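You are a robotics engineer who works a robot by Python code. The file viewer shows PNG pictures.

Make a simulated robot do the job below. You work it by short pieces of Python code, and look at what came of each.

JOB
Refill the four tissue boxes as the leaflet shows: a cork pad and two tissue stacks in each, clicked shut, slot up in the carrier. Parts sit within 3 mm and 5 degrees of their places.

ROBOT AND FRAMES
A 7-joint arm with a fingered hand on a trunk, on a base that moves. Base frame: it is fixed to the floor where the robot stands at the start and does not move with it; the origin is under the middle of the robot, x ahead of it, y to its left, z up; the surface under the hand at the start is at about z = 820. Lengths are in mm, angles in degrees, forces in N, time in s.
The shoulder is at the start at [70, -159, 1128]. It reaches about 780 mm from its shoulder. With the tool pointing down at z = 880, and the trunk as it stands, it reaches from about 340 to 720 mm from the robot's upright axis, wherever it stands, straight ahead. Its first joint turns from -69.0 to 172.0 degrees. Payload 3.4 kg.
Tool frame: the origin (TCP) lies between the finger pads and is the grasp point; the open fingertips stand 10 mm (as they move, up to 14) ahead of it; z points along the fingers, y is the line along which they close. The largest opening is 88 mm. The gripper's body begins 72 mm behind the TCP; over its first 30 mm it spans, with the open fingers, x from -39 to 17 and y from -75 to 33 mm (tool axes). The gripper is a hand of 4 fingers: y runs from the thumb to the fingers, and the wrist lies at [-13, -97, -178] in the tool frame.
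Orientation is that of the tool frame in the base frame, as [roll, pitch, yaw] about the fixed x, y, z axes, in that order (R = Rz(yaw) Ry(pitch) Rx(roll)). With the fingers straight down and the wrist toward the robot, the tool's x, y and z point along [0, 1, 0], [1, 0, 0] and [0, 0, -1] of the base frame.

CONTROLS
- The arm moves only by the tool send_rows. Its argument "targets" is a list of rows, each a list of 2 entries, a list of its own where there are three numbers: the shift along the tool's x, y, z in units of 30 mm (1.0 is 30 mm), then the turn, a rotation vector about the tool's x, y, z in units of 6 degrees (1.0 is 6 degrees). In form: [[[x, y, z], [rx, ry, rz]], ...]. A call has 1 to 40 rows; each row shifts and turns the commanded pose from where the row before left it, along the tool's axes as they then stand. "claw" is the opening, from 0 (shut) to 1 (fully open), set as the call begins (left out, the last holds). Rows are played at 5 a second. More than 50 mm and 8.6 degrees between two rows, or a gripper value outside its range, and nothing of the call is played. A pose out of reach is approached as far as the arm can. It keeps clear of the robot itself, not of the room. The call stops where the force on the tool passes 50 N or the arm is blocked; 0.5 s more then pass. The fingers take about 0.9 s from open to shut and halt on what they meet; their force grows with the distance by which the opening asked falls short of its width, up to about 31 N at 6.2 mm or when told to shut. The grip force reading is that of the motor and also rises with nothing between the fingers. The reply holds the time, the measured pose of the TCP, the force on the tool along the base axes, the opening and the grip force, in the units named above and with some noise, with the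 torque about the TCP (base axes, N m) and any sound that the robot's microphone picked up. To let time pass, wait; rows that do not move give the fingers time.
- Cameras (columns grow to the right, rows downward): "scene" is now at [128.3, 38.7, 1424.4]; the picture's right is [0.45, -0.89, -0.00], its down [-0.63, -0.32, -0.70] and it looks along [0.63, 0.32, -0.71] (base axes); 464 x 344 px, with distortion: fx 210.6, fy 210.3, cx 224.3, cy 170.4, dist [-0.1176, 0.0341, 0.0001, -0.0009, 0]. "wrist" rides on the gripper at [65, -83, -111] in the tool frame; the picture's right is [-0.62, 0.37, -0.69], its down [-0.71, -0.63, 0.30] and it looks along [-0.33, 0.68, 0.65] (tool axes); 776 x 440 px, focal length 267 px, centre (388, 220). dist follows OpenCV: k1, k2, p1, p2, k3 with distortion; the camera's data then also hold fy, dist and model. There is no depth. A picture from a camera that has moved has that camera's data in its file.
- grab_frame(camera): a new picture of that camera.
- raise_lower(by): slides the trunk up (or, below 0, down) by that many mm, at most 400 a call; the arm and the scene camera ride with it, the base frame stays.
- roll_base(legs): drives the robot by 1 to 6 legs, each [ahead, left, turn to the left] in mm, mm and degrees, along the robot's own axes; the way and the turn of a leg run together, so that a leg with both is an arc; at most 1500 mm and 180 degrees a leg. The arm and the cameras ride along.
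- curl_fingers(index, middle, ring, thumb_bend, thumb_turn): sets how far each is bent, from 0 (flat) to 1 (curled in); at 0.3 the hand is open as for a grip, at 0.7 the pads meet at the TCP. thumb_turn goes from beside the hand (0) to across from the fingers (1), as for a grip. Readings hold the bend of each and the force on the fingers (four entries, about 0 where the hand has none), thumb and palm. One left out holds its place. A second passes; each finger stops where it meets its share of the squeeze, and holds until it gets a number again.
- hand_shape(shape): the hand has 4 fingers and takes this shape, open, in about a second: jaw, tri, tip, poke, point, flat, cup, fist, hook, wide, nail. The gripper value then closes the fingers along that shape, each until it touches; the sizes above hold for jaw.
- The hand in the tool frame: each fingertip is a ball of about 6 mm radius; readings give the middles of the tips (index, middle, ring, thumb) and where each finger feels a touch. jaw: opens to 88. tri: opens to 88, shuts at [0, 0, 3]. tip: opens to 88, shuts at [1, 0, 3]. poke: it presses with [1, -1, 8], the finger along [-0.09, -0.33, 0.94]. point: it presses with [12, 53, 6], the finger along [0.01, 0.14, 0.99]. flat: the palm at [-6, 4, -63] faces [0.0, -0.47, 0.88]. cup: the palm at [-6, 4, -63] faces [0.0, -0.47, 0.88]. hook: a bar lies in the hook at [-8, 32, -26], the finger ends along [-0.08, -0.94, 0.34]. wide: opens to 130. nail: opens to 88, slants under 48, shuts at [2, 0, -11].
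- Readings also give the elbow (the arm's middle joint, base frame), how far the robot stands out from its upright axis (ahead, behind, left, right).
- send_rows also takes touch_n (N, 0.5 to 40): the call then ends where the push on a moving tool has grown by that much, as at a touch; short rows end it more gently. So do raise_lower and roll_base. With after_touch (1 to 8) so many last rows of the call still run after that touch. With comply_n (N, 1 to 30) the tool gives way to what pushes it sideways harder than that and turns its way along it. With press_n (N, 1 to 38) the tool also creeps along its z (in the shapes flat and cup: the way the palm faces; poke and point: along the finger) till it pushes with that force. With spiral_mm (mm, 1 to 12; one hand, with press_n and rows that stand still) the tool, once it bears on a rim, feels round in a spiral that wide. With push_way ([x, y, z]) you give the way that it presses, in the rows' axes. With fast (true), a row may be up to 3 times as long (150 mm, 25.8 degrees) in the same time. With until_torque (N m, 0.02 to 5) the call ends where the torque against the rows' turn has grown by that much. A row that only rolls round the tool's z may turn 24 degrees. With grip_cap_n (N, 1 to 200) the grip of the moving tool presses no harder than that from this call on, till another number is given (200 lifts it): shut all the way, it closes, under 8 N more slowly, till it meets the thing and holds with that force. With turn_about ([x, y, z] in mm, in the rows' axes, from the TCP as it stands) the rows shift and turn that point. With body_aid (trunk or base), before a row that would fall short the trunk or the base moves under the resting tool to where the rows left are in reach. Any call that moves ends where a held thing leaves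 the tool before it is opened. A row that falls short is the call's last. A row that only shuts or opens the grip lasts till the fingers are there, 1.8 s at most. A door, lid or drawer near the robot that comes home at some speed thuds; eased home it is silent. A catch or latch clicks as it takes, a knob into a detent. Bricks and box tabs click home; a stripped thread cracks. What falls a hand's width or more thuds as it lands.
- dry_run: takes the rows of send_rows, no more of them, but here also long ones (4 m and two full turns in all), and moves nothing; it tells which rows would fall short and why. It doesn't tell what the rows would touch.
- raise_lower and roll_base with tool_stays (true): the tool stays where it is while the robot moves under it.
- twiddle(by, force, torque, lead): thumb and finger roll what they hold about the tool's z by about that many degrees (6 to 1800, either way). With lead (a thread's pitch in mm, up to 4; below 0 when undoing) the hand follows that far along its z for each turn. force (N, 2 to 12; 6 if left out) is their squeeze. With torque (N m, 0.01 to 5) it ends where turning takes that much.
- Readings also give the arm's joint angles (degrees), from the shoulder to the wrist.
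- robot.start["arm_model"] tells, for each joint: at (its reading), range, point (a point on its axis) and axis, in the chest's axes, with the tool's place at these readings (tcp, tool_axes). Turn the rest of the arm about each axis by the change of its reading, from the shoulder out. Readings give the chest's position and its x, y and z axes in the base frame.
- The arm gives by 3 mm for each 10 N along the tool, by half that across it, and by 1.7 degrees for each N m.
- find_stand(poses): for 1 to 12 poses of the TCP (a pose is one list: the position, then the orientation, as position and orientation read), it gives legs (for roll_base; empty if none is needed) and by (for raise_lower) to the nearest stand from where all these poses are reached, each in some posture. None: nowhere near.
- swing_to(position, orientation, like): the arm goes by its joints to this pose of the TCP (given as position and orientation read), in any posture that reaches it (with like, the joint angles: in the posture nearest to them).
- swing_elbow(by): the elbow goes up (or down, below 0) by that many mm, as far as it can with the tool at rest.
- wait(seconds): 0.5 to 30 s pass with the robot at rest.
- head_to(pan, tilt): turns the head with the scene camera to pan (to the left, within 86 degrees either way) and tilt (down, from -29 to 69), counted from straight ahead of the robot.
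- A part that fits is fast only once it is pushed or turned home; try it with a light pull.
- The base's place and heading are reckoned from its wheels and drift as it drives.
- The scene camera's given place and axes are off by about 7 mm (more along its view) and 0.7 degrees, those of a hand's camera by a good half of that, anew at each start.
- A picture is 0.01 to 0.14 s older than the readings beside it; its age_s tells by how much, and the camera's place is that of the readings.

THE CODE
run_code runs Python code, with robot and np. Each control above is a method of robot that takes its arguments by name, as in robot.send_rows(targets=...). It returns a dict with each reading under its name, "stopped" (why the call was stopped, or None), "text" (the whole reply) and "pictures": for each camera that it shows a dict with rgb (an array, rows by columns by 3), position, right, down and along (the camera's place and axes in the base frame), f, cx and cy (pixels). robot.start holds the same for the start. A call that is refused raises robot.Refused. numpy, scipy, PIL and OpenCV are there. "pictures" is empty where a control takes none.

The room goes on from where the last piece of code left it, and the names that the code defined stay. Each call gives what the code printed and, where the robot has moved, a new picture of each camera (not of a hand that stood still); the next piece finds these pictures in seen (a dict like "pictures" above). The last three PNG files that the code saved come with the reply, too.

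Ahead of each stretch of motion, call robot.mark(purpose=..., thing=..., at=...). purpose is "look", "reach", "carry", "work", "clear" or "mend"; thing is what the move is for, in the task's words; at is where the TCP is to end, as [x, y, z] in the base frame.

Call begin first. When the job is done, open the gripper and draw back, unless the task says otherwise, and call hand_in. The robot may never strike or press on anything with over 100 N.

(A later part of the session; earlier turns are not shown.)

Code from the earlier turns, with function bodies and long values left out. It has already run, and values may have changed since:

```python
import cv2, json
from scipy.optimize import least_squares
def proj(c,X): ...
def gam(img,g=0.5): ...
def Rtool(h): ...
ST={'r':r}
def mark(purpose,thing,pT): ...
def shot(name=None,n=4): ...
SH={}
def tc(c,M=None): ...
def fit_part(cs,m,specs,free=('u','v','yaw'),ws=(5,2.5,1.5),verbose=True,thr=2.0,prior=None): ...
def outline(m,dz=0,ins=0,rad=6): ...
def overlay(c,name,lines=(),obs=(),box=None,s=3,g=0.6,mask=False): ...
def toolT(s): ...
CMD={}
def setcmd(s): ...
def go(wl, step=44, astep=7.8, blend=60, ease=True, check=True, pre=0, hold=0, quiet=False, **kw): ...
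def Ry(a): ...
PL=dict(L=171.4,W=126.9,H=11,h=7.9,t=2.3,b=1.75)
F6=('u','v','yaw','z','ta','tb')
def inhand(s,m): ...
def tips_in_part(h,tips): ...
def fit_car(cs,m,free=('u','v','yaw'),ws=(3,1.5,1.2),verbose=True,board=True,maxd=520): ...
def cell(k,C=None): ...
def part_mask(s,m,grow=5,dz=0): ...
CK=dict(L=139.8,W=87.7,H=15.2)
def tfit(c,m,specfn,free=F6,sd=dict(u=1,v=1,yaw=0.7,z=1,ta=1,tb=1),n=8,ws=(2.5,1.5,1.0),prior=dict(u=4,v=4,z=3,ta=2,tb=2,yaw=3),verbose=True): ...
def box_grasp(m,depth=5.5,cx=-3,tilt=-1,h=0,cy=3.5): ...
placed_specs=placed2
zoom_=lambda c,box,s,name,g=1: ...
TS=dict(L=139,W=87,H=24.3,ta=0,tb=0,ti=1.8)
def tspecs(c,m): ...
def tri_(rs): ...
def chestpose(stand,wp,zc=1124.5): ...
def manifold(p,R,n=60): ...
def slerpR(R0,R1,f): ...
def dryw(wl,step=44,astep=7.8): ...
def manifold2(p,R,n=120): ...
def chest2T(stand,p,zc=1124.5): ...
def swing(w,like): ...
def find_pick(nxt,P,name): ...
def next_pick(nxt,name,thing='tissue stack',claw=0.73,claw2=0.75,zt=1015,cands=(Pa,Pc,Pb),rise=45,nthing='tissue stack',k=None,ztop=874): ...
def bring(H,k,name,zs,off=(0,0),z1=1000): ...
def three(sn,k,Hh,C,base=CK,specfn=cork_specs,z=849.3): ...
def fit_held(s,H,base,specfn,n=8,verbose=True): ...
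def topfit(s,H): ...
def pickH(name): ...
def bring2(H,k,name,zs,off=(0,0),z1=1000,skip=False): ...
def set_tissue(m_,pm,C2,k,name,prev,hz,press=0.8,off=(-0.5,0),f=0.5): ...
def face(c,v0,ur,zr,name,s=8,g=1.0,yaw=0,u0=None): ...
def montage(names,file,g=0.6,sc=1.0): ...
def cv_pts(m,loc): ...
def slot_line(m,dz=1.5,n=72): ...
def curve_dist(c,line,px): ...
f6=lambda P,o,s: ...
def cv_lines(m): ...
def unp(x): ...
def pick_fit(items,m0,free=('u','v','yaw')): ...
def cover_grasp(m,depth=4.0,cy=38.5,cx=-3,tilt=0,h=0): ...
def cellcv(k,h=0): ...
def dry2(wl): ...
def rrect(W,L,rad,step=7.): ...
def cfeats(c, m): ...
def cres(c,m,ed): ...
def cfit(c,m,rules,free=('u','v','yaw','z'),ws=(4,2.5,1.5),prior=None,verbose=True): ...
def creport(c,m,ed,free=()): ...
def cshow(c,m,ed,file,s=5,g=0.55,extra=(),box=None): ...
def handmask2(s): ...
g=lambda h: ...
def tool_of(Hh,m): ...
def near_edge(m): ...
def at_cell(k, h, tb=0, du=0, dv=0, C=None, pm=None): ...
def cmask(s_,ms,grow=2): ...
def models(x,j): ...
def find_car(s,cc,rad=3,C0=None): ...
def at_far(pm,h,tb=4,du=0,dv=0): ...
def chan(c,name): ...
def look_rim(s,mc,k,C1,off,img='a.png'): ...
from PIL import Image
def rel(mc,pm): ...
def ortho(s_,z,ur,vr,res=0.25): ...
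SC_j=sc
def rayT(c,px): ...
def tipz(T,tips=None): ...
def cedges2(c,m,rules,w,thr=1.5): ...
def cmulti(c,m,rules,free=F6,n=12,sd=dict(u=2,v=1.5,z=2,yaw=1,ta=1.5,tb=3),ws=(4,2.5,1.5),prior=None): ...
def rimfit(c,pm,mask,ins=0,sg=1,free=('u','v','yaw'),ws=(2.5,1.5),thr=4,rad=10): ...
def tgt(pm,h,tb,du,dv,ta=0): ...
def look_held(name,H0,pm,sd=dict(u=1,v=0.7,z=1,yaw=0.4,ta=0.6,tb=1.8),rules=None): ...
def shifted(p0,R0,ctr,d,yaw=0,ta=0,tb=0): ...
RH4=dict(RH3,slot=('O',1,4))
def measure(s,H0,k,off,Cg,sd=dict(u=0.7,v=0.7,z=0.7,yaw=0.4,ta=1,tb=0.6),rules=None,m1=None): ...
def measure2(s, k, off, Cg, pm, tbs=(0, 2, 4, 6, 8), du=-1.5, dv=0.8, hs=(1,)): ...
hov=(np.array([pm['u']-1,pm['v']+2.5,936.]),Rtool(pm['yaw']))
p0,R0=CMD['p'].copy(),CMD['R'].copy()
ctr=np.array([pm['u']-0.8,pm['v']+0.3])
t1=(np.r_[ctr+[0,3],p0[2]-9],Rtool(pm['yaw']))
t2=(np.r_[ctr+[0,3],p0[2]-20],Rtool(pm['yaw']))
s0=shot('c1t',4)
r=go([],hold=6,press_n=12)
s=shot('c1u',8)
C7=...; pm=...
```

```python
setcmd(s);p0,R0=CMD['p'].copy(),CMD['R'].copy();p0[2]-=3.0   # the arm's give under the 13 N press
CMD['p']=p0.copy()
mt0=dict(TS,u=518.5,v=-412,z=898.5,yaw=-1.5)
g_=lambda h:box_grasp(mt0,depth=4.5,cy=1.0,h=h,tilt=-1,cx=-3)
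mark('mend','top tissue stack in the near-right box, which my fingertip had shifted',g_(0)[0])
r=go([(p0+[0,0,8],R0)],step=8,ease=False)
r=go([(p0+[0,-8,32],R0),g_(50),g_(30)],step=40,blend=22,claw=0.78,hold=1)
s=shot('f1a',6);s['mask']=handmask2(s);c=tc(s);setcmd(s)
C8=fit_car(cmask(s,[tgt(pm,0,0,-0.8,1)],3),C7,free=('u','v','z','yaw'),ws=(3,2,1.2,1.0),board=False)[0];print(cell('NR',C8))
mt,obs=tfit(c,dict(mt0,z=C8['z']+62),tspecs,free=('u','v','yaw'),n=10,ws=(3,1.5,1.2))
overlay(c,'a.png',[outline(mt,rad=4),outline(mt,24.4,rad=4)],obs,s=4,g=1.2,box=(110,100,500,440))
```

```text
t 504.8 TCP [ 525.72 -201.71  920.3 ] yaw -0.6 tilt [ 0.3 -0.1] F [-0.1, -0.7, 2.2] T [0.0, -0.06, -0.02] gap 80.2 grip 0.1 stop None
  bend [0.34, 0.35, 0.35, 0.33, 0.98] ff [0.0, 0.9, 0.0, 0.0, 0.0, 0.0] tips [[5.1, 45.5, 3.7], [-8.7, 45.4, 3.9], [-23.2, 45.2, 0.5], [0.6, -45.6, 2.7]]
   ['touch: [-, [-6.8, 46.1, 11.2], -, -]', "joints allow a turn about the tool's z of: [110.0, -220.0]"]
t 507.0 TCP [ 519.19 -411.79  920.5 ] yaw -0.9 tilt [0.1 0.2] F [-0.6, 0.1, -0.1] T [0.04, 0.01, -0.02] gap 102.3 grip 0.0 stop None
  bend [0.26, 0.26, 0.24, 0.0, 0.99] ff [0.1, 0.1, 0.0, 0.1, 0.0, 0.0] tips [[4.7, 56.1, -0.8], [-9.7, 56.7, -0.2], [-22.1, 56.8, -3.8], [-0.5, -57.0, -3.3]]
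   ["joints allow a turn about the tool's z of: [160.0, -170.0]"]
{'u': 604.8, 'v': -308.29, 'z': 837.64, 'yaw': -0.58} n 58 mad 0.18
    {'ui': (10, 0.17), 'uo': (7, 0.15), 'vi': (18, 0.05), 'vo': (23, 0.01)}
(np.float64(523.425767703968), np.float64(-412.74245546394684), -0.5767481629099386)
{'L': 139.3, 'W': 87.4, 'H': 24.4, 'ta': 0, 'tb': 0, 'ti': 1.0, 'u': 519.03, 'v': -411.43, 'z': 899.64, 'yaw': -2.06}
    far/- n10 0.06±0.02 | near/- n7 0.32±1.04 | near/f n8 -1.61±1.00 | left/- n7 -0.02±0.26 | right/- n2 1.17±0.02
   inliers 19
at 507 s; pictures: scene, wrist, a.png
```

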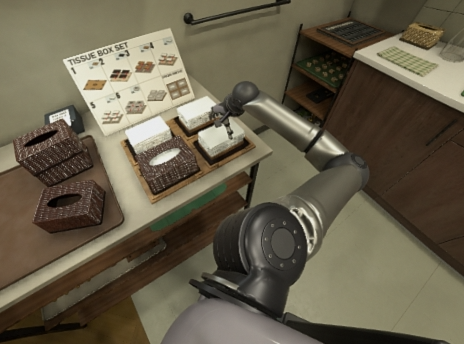

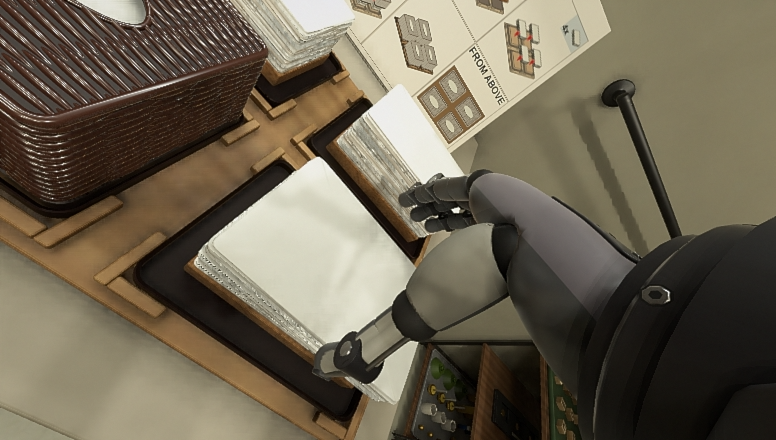

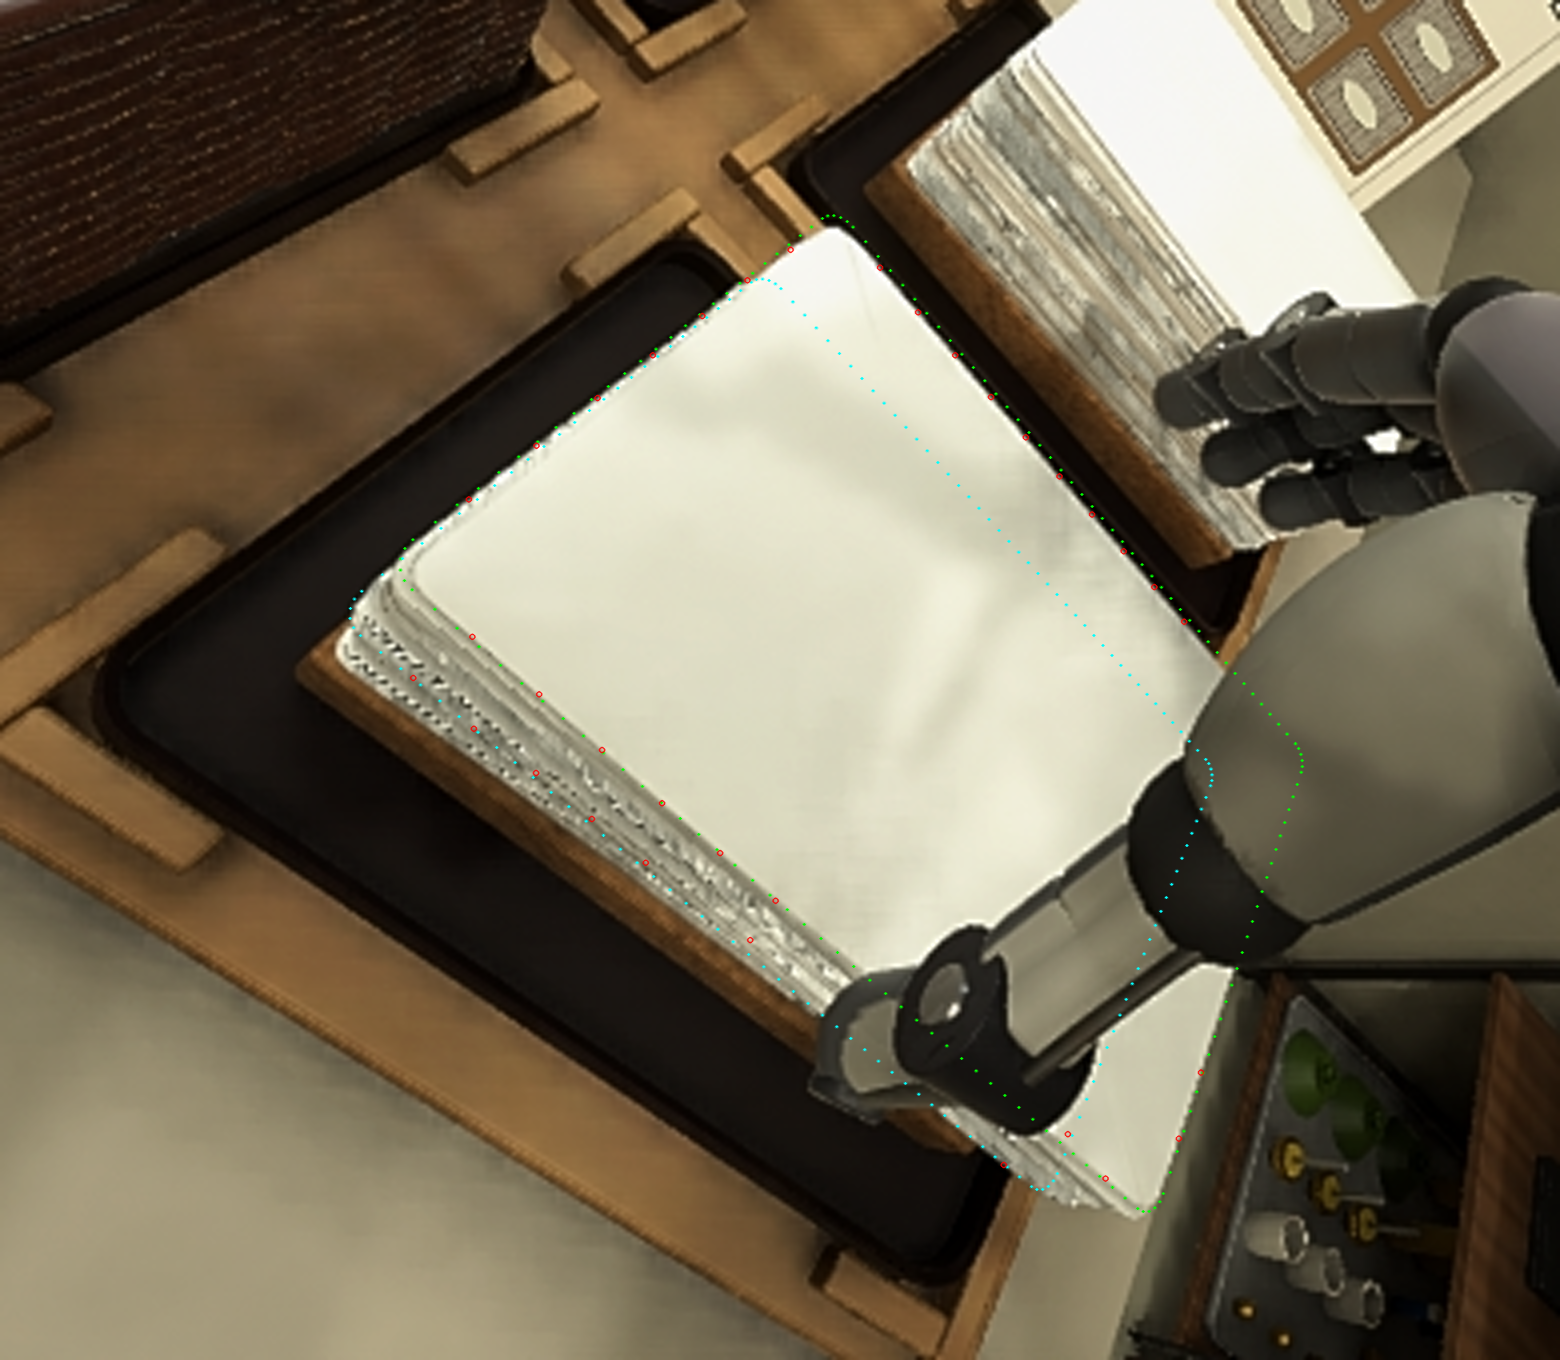

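```python
u,v,y=cell('NR',C8)
cc=dict(c,mask=c['mask']|part_mask(s,dict(mt,H=64),2))
p2,obs2=tfit(cc,dict(PL,u=u-1.1,v=v+1.4,z=C8['z']+5.7,yaw=y,ta=0,tb=0),placed_specs,free=('u','v','yaw'),n=4,sd=dict(u=1,v=1,yaw=0.3))
ck,obk=fit_part(c,dict(CK,u=u,v=v,z=p2['z']-7.9+15.2,yaw=y),[('near',14.7,0,'-','L',-62,20),('left',0.3,0.2,'-','L',-43,-34)],free=('u','v','yaw'),ws=(3,1.5))
lo,obl=fit_part(c,dict(TS,u=u,v=v,z=ck['z']+24.4,yaw=y),[('near',23.4,0.2,'-','B',-10,62)],free=('u','yaw'),ws=(3,1.5))
mt2_,ob2=fit_part(c,mt,[x for x in tspecs(c,mt) if not(x[0]=='near' and x[3]=='-')],free=('u','v','yaw','z'),ws=(3,2,1.5))
overlay(c,'a.png',[outline(mt2_,rad=4),outline(lo,24.4,rad=4),outline(ck,15.2,rad=1),outline(p2,rad=10)],obk+obl+ob2+[(c,a,b) for _,a,b in obs2],s=6,g=0.9,box=(120,200,360,430))
zoom_(s,(0,90,280,250),5,'b.png',0.45)
```

```text
{'L': 171.4, 'W': 126.9, 'H': 11, 'h': 7.9, 't': 2.3, 'b': 1.75, 'Hv': 9.2, 'u': 522.21, 'v': -410.99, 'z': 843.34, 'yaw': -0.55, 'ta': 0, 'tb': 0}
    near/- n15 -0.06±0.03 | left/+ n7 0.00±0.04 | near/+ n11 0.08±0.02
   inliers 33
{'L': 139.8, 'W': 87.7, 'H': 15.2, 'ta': 0, 'tb': 0, 'u': 521.75, 'v': -411.48, 'z': 850.64, 'yaw': -0.58}
    near/- n5 0.00±0.01 | left/- n1 -0.00±0.00
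{'L': 139.3, 'W': 87.4, 'H': 24.4, 'ta': 0, 'tb': 0, 'ti': 1.0, 'u': 523.68, 'v': np.float64(-412.74), 'z': 875.04, 'yaw': 0.1}
    near/- n7 -0.01±0.23
{'L': 139.3, 'W': 87.4, 'H': 24.4, 'ta': 0, 'tb': 0, 'ti': 1.0, 'u': 517.93, 'v': -411.42, 'z': 900.78, 'yaw': -2.1}
    far/- n10 0.06±0.03 | near/f n8 -0.04±0.98 | left/- n7 0.03±0.25 | right/- n2 -0.14±0.03
at 507 s; pictures: a.png, b.png
```

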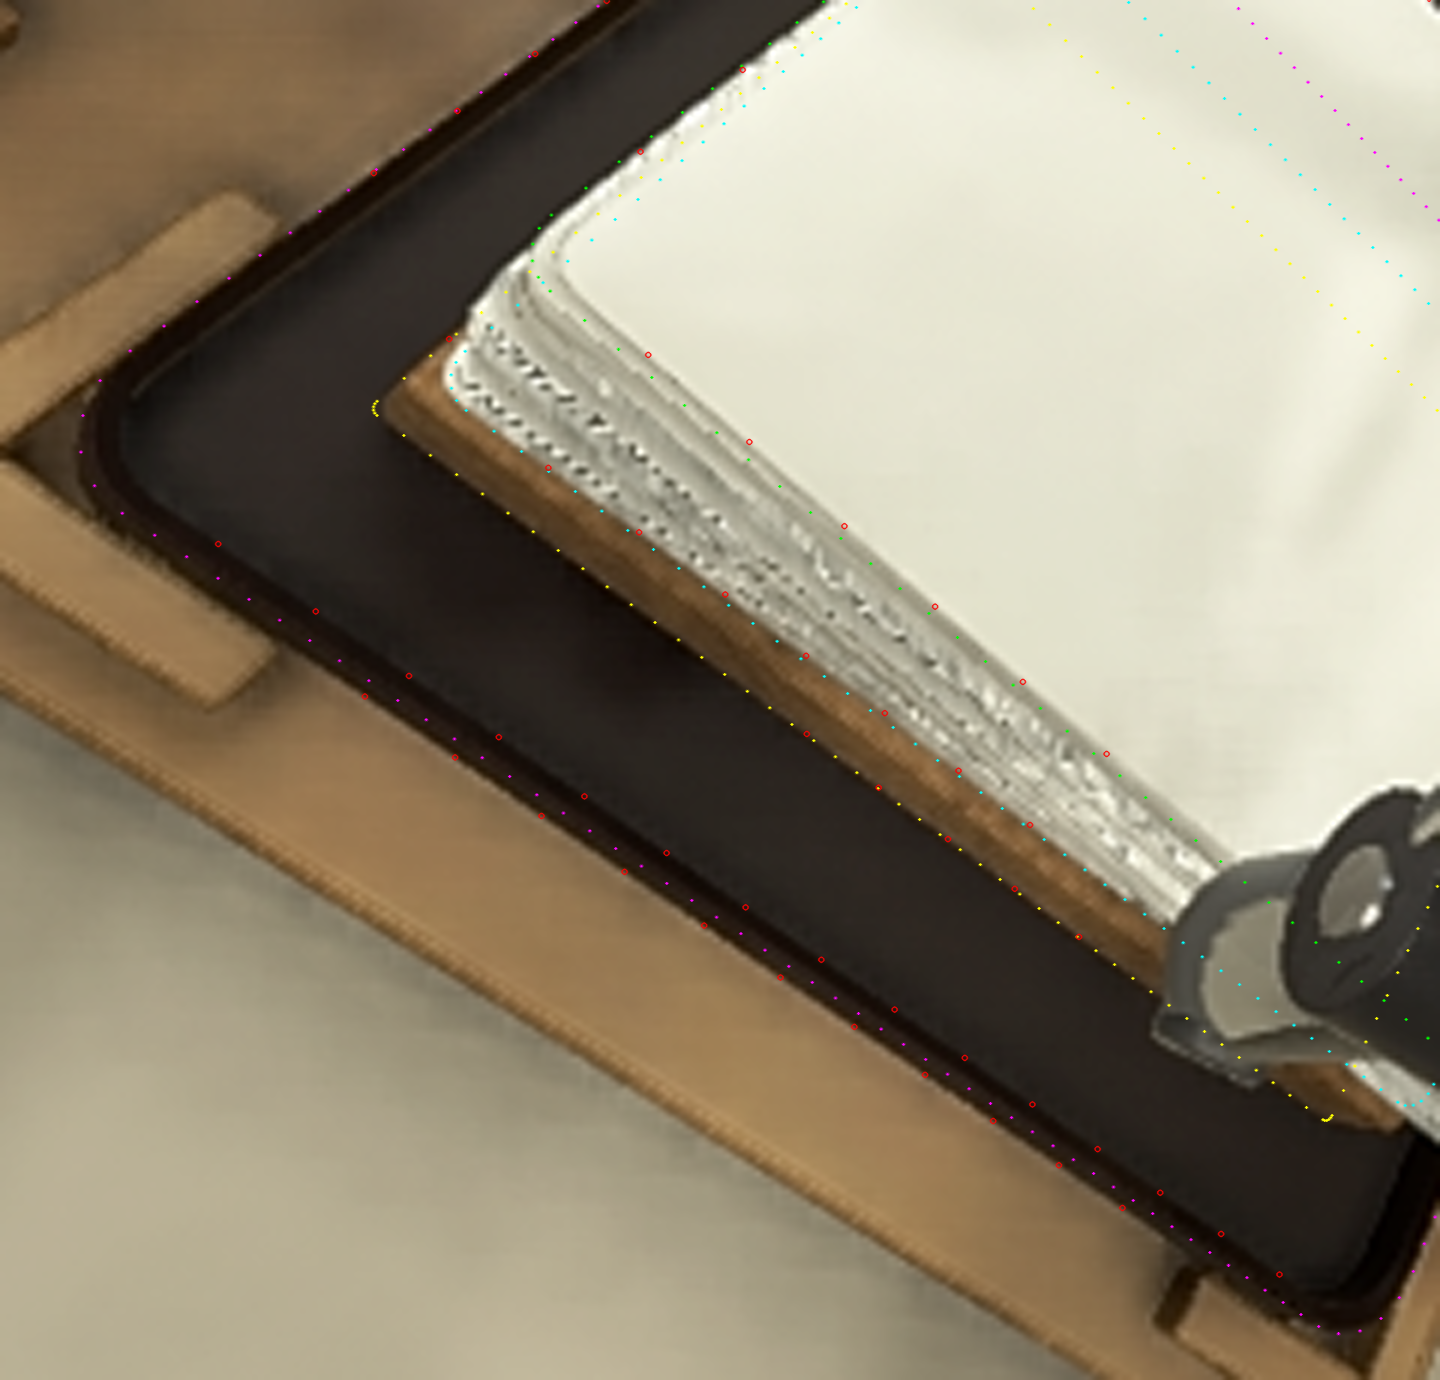

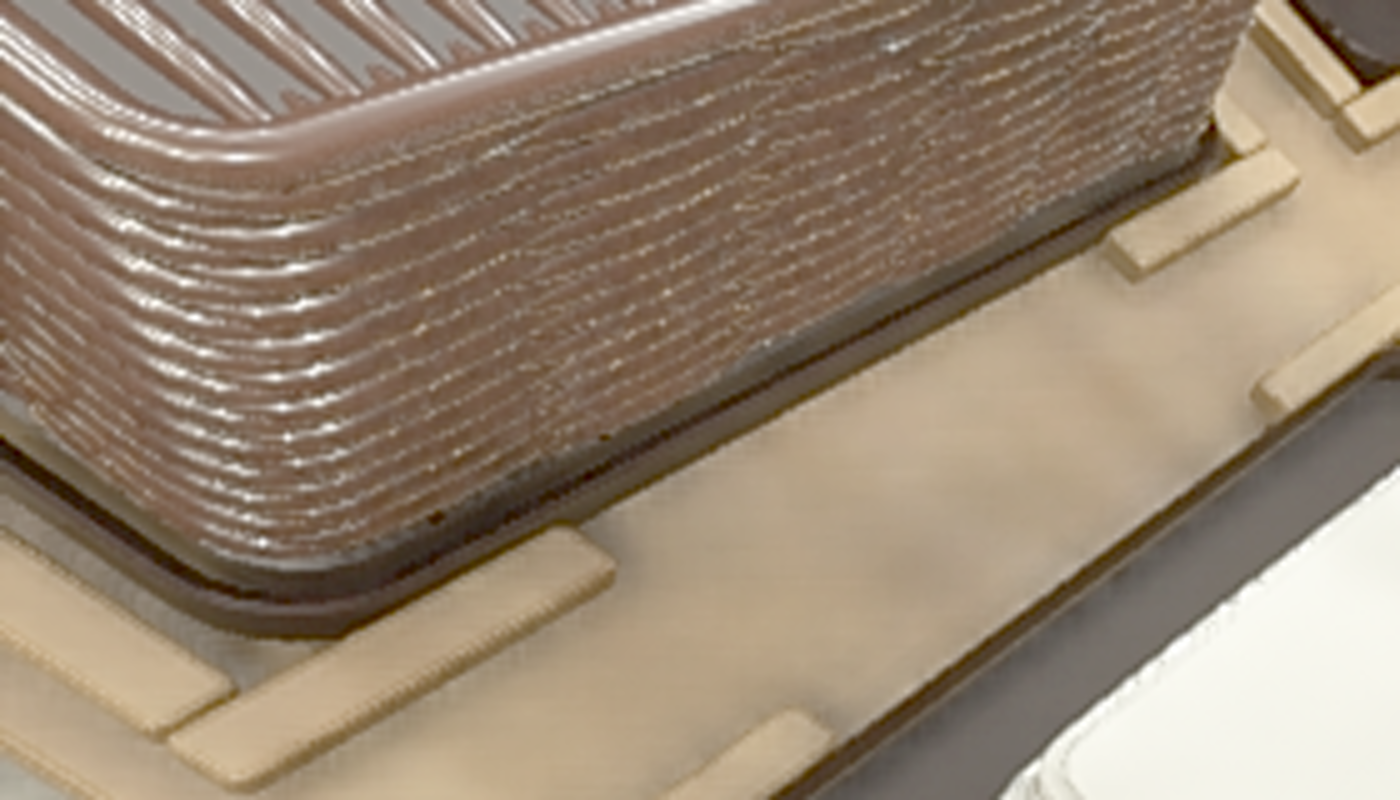

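```python
mt0=dict(mt2_,u=518.3,z=900.3);setcmd(s)
G0=box_grasp(mt0,depth=4.5,cy=1.0,h=0,tilt=-1,cx=-3);print(G0[0],toolT(s)[0])
r=go([G0],step=14,hold=1,claw=0.735)
s=shot('f1b',6);s['mask']=handmask2(s);c=tc(s)
mm,obs=fit_part(c,mt0,[x for x in tspecs(c,mt0) if not(x[0]=='near' and x[3]=='-')],free=('u','v','yaw','z'),ws=(3,2,1.5),prior=dict(z=1));print(tips_in_part(inhand(s,mm),r['fingertips']).round(1))
assert abs(r['wrist_force'][2])<3
r=go([],hold=3,claw=0.0,grip_cap_n=6)
s=shot('f1c',6);s['mask']=handmask2(s);c=tc(s)
def pile_check(s,mt,Cg,k='NR',off=(-1.2,1.7)):
    c=tc(s);cc=dict(c,mask=c['mask']|part_mask(s,dict(mt,H=64),3))
    Cn=fit_car(cc,Cg,free=('u','v','z','yaw'),ws=(3,2,1.2,1.0),board=False)[0];u,v,y=cell(k,Cn)
    p2,obs2=tfit(cc,dict(PL,u=u+off[0],v=v+off[1],z=Cn['z']+5.7,yaw=y,ta=0,tb=0),placed_specs,free=('u','v','yaw'),n=3,sd=dict(u=0.7,v=0.7,yaw=0.3),verbose=False)
    m_=dict(mt,z=Cn['z']+62.6,ta=0,tb=0)
    m_,ob=fit_part(c,m_,[x for x in tspecs(c,m_) if not(x[0]=='near' and x[3]=='-')],free=('u','v','yaw','z'),ws=(3,2,1.5),prior=dict(z=1))
    print('top-plate %.2f %.2f yaw %.2f | top-cell %.2f %.2f | plate-cell %.2f %.2f | z %.1f'%(m_['u']-p2['u'],m_['v']-p2['v'],m_['yaw']-p2['yaw'],m_['u']-u,m_['v']-v,p2['u']-u,p2['v']-v,m_['z']-Cn['z']))
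    overlay(c,'a.png',[outline(m_,rad=4),outline(p2,rad=10)],ob+[(c,a,b) for _,a,b in obs2],s=3,g=1.0,box=(90,60,520,440))
    return m_,p2,Cn
mm,p2,C8=pile_check(s,mm,C8)
```

```text
[ 517.41 -408.38  895.8 ] [ 519.12 -409.7   921.21]
t 508.7 TCP [ 518.71 -409.79  894.7 ] yaw -2.0 tilt [ 0.69 -0.22] F [-1.2, 0.0, -0.4] T [-0.02, 0.02, 0.01] gap 98.4 grip 0.0 stop None
  bend [0.29, 0.28, 0.27, 0.1, 0.97] ff [0.0, 0.1, 0.0, 0.1, 0.6, 0.1] tips [[4.6, 53.1, 0.4], [-9.1, 54.1, 0.8], [-23.6, 54.3, -2.7], [1.1, -55.8, -2.0]]
   ['touch: [-, -, -, [0.4, -53.0, 4.3]]', "joints allow a turn about the tool's z of: [160.0, -170.0]"]
{'L': 139.3, 'W': 87.4, 'H': 24.4, 'ta': 0, 'tb': 0, 'ti': 1.0, 'u': 517.53, 'v': -405.8, 'z': 903.57, 'yaw': 2.42}
    far/- n5 -0.37±0.53 | near/f n1 0.15±0.00 | left/- n7 0.02±0.17 | right/- n1 0.26±0.00
[[ 52.8  -0.7  -8.3]
 [ 52.7 -14.4  -8.6]
 [ 51.8 -28.9  -5.1]
 [-56.1   4.2  -7.5]]
t 510.8 TCP [ 518.9  -409.84  894.7 ] yaw -2.0 tilt [ 0.79 -0.23] F [0.7, -0.6, -0.2] T [0.0, 0.04, 0.01] gap 55.2 grip 0.0 stop None
  bend [0.55, 0.53, 0.53, 0.37, 0.98] ff [0.0, 0.0, 0.1, 0.0, 0.0, 0.0] tips [[4.6, 22.9, 3.7], [-8.9, 24.8, 3.5], [-23.1, 24.9, 0.7], [0.1, -45.5, 1.9]]
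   ['mean force: [-0.26, 0.09, 0.42]', "joints allow a turn about the tool's z of: [160.0, -170.0]"]
{'u': 603.98, 'v': -307.18, 'z': 837.96, 'yaw': -0.5} n 44 mad 0.20
    {'ui': (4, 0.31), 'uo': (5, 0.31), 'vi': (14, -0.01), 'vo': (21, 0.16)}
{'L': 139.3, 'W': 87.4, 'H': 24.4, 'ta': 0, 'tb': 0, 'ti': 1.0, 'u': 513.86, 'v': -406.14, 'z': 903.27, 'yaw': -0.88}
    far/- n5 -0.00±0.18 | near/f n1 -0.01±0.00 | left/- n5 -0.03±1.38 | right/- n2 0.01±0.02
top-plate -7.68 3.77 yaw -0.42 | top-cell -8.88 5.61 | plate-cell -1.20 1.84 | z 65.3
at 512 s; pictures: scene, wrist, a.png
```

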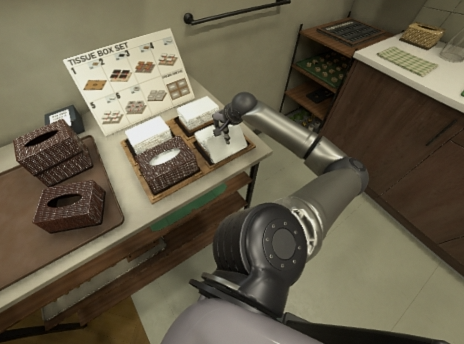

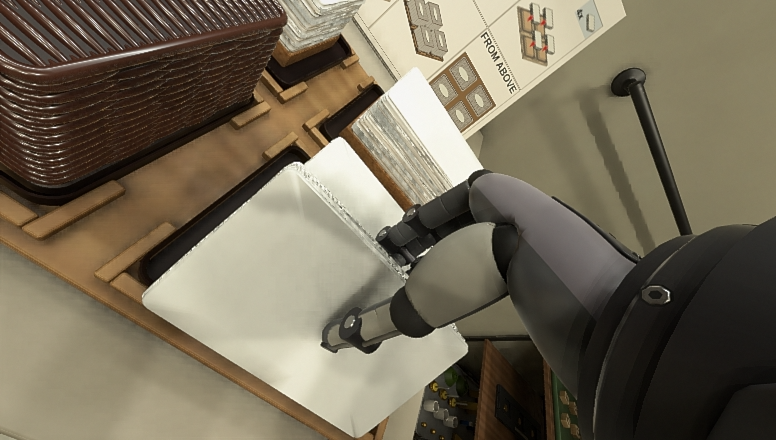

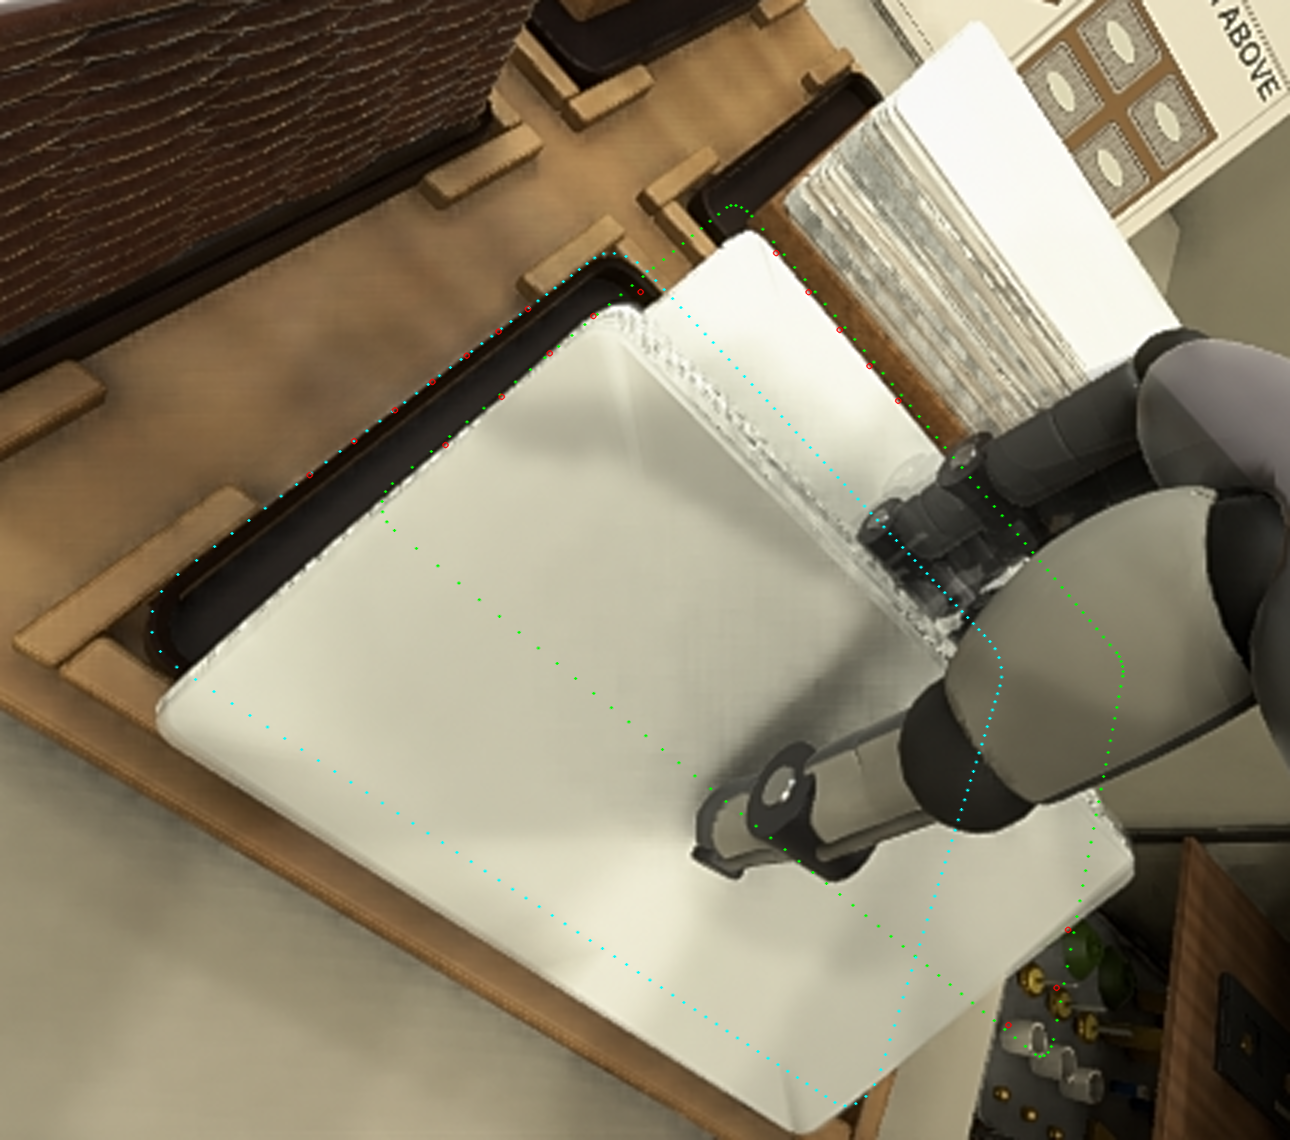

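```python
Image.fromarray(np.vstack([gam(SH['f1b']['rgb'],0.9),gam(robot.grab_frame(camera='wrist')['pictures']['wrist']['rgb'],0.9)])).resize((1164,1320),Image.BICUBIC).save('a.png')
ps=[robot.grab_frame(camera='scene')['pictures']['scene'] for i in range(12)]
sc=dict(ps[-1]);sc['rgb']=np.clip(np.mean([p['rgb'].astype(float) for p in ps],0)+0.5,0,255).astype(np.uint8)
zoom_(sc,(165,95,275,185),12,'b.png',0.9)
print(ST['r']['text'])
```

```text
time: 510.8
position: [610.0, -255.2, 894.7]
orientation: [179.2, 0.2, 103.6]
wrist_force: [0.7, -0.6, -0.2]
mean force: [-0.26, 0.09, 0.42]
ft_torque: [0.0, 0.04, 0.01]
finger_gap: 55.2
finger_force: 0.0
shape: wide
bend: [0.55, 0.53, 0.53, 0.37, 0.98]
finger forces: [0.0, 0.0, 0.1, 0.0, 0.0, 0.0]
fingertips: [[4.6, 22.9, 3.7], [-8.9, 24.8, 3.5], [-23.1, 24.9, 0.7], [0.1, -45.5, 1.9]]
joint angles: [119.2, 127.7, 66.6, 111.1, -119.0, -60.8, 20.7]
elbow: [250.9, -417.7, 1047.2]
joints allow a turn about the tool's z of: [160.0, -170.0]
trunk travel left (down, up): [-751.0, 89.0]
robot x, y, heading: [6.8, -100.2, 45.5]
stands out: [355.0, 255.0, 263.0, 591.0]
chest position: [9.3, -102.8, 1130.2]
chest axes: [[0.699, 0.7151, 0.0005], [-0.7151, 0.699, 0.002], [0.001, -0.0018, 1.0]]
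head pan, tilt: [-65.0, 54.9]
at 512 s; pictures: a.png, b.png
```

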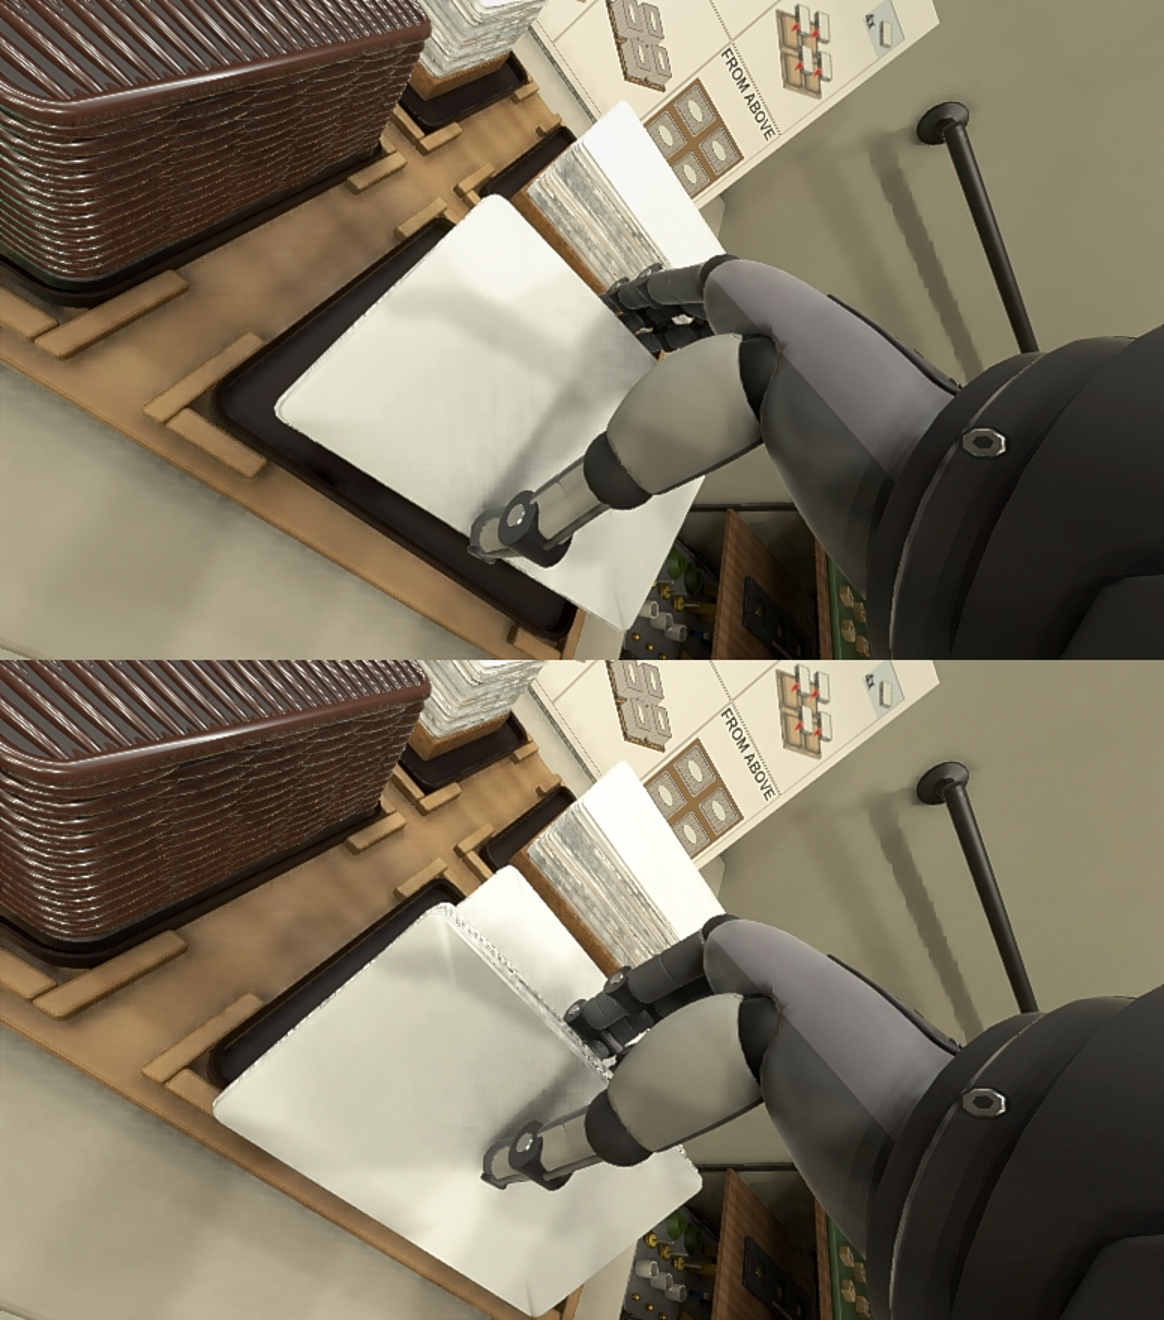

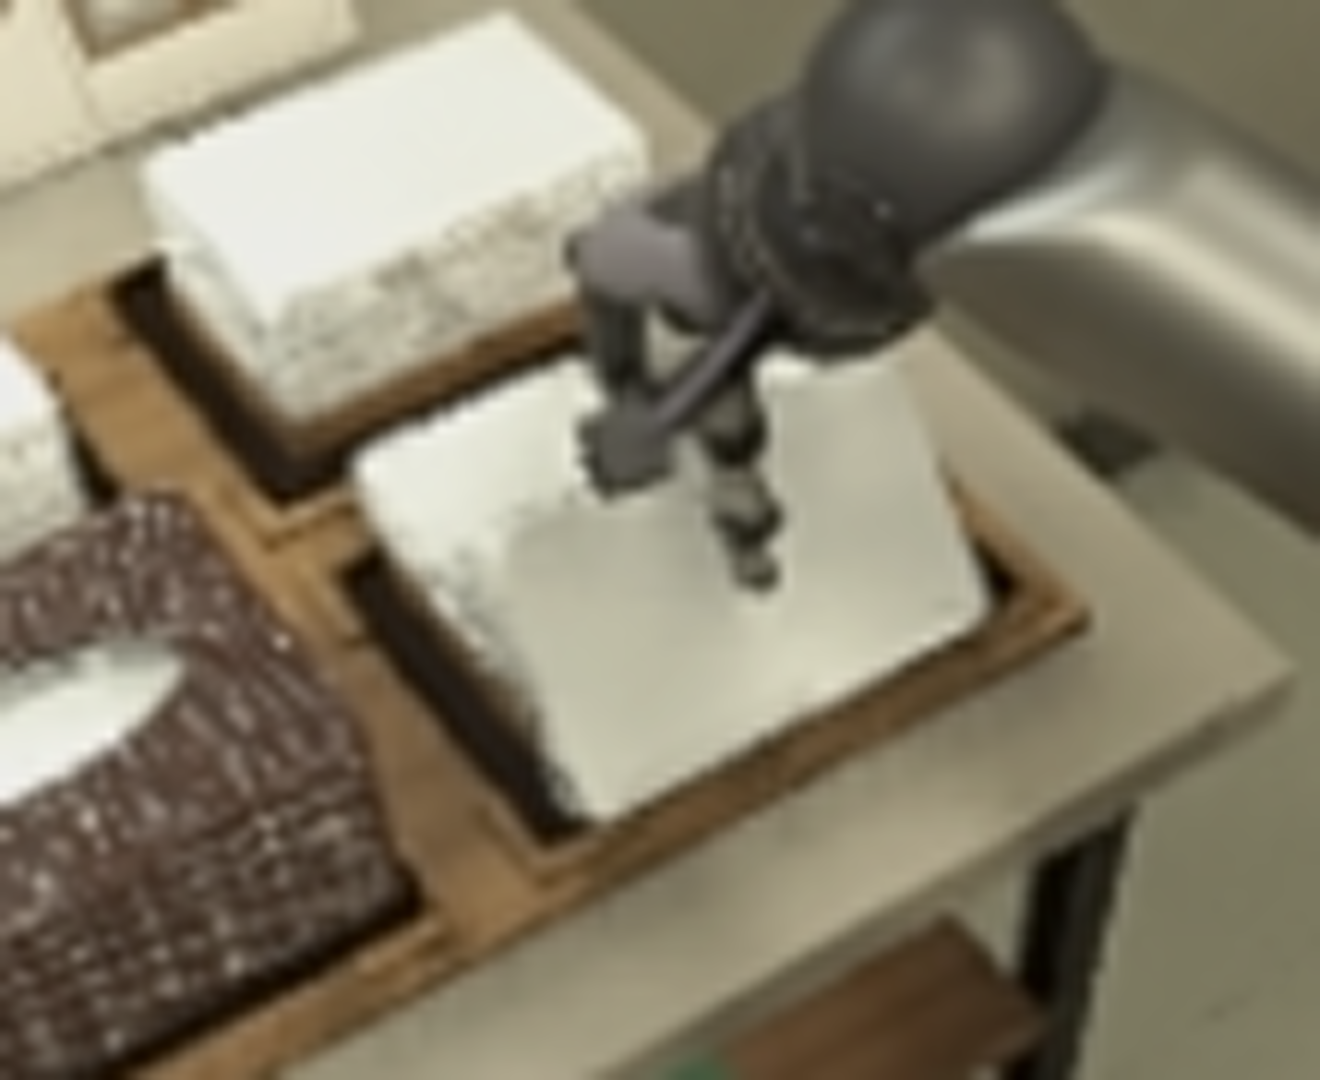

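```python
s=shot('f1d',8);s['mask']=handmask2(s);c=tc(s);setcmd(s)
cor=np.array([(212,1108),(533,1320),(441,908),(707,1181)],float);cor=(cor-[0,660])/1.5-0.17
loc=np.array([[-43.2,69.2,0],[-43.2,-69.2,0],[43.2,69.2,0],[43.2,-69.2,0]])
def f(x):
    m=dict(TS,**dict(zip(F6,x)));return (proj(c,cv_pts(m,loc))-cor).ravel()
print(F6)
so=least_squares(f,[{'u':485,'v':-411,'yaw':0,'z':880,'ta':0,'tb':-45}[k] for k in F6]);ml=dict(TS,**dict(zip(F6,map(float,so.x))));print(so.x.round(1),so.fun.round(1))
sp=[('near',0.8,0.2,'-','B',-60,60),('left',1.2,0.3,'-','B',-36,36),('right',1.0,0.3,'-','B',-36,36),('far',0.2,1.0,'f','C',-62,62)]
ml,ob=fit_part(c,ml,sp,free=F6,ws=(4,2.5,1.5))
lo2,ob2=fit_part(c,dict(lo,u=523.2,v=-411.5,z=C8['z']+38.2),[('far',1.2,0.3,'-','B',5,62),('left',1.2,0.3,'-','B',15,37)],free=('u','v','yaw'),ws=(5,2.5,1.5))
overlay(c,'a.png',[outline(ml,rad=4),outline(ml,24.4,rad=4),outline(lo2,rad=4),outline(p2,rad=10)],ob+ob2,s=3,g=1.3,box=(90,60,520,440))
print('section: near top, near bottom, far top, far bottom');print(cv_pts(ml,[[-43.7,0,0],[-43.7,0,-24.4],[43.7,0,0],[43.7,0,-24.4]]).round(1))
print('plate',p2['u'],p2['v'],p2['z'],'carrier z',C8['z'],'tips',(np.array(ST['r']['fingertips'])@CMD['R'].T+CMD['p']).round(1))
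print(tips_in_part(inhand(s,ml),ST['r']['fingertips']).round(1))
```

```text
('u', 'v', 'yaw', 'z', 'ta', 'tb')
[ 478.1 -406.8   -1.2  881.8   -0.1  -49.3] [-0.1  0.1  2.1 -0.3  0.  -0.9 -2.   1.5]
{'L': 139.3, 'W': 87.4, 'H': 24.4, 'ta': -0.31, 'tb': -50.92, 'ti': 1.0, 'u': 475.77, 'v': -405.12, 'yaw': -0.45, 'z': 883.83}
    near/- n12 0.05±0.07 | left/- n7 0.07±0.76 | right/- n7 0.11±0.28 | far/f n5 -0.04±0.16
{'L': 139.3, 'W': 87.4, 'H': 24.4, 'ta': 0, 'tb': 0, 'ti': 1.0, 'u': 523.32, 'v': -409.14, 'z': 876.16, 'yaw': -2.86}
    left/- n2 -0.00±0.00
section: near top, near bottom, far top, far bottom
[[ 448.2 -405.   849.9]
 [ 467.2 -405.3  834.5]
 [ 503.3 -405.2  917.8]
 [ 522.3 -405.5  902.4]]
plate 521.5463184726642 -409.9124592084088 843.65789782029 carrier z 837.95789782029 tips [[ 540.3 -403.1  891.5]
 [ 541.7 -416.7  891.7]
 [ 541.3 -430.9  894.6]
 [ 471.8 -405.3  892.2]]
[[ 46.6   2.6 -45.3]
 [ 47.8 -11.  -46.4]
 [ 49.7 -25.2 -44.4]
 [  4.   -0.2   8.4]]
at 512 s; pictures: a.png
```

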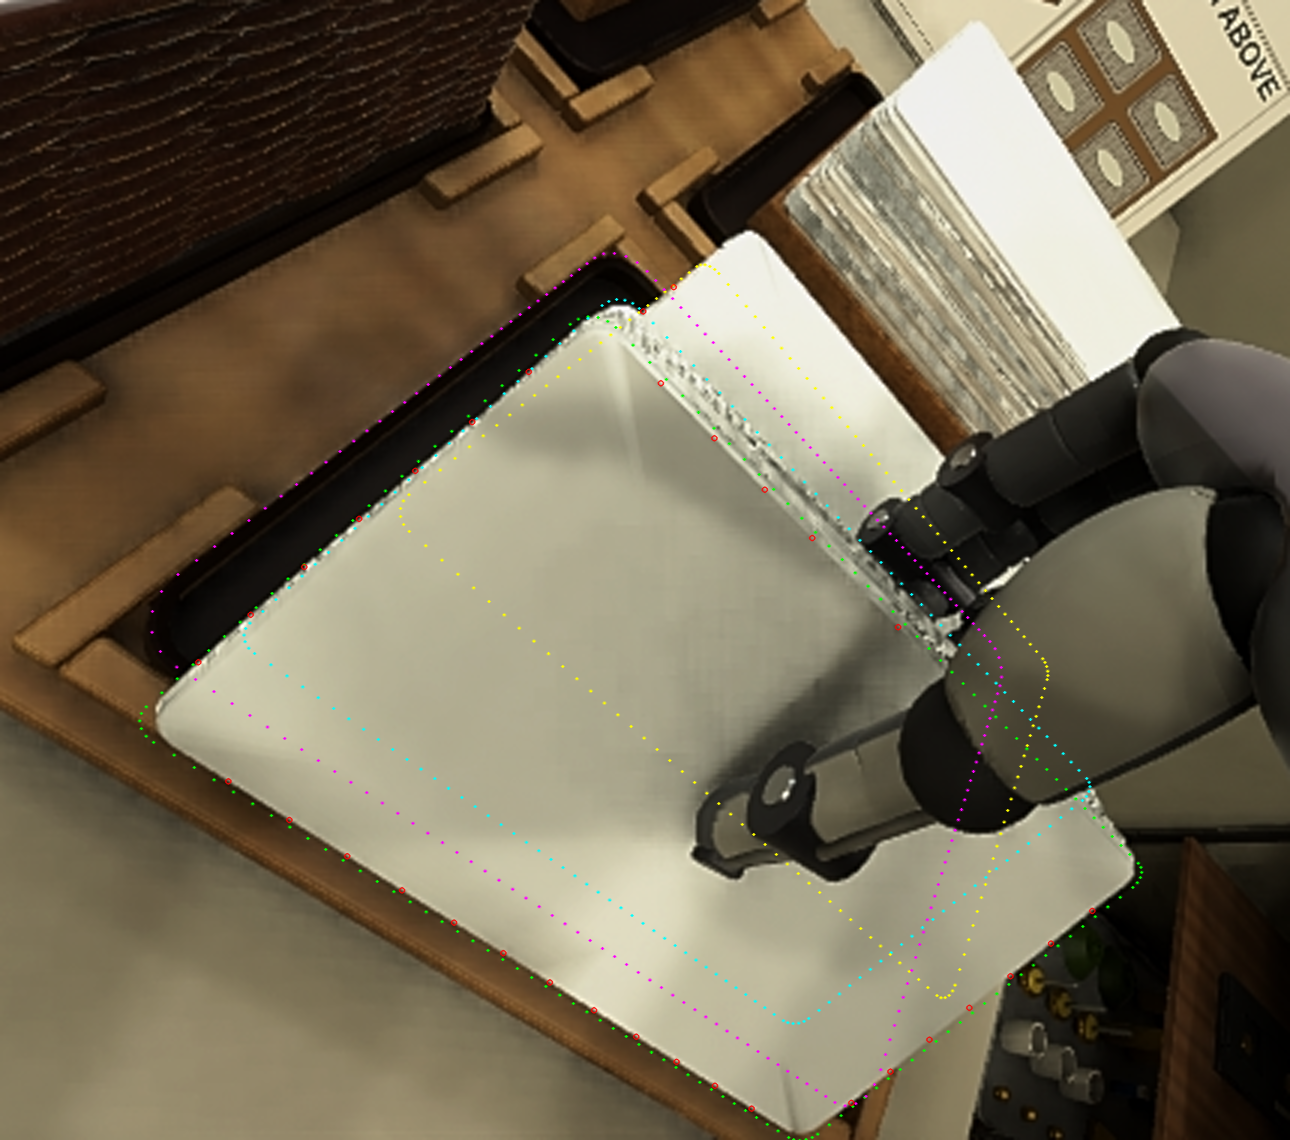

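```python
lo2,ob2=fit_part(c,dict(lo,u=544,v=-411.5,z=C8['z']+38.2,yaw=0),[('far',1.2,0.3,'-','B',5,62),('left',1.2,0.3,'-','B',5,37)],free=('u','v','yaw'),ws=(8,4,2,1.5))
overlay(c,'a.png',[outline(ml,rad=4),outline(lo2,rad=4)],ob2,s=6,g=1.3,box=(250,100,480,290))
ps=[robot.grab_frame(camera='scene')['pictures']['scene'] for i in range(16)]
sc=dict(ps[-1]);sc['rgb']=np.clip(np.mean([p['rgb'].astype(float) for p in ps],0)+0.5,0,255).astype(np.uint8)
A=gam(SC_j['rgb'],0.7)[120:180,185:245];B=gam(sc['rgb'],0.7)[120:180,185:245]
Image.fromarray(cv2.resize(np.hstack([A,B]),None,fx=13,fy=13,interpolation=cv2.INTER_CUBIC)).save('b.png');print(SC_j['position'],sc['position'])
```

```text
{'L': 139.3, 'W': 87.4, 'H': 24.4, 'ta': 0, 'tb': 0, 'ti': 1.0, 'u': 546.74, 'v': -410.49, 'z': 876.16, 'yaw': -1.62}
    far/- n6 -0.00±0.02 | left/- n3 -0.01±0.03
[ 117.   -92.6 1411.8] [ 116.5  -92.5 1412.4]
at 512 s; pictures: a.png, b.png
```

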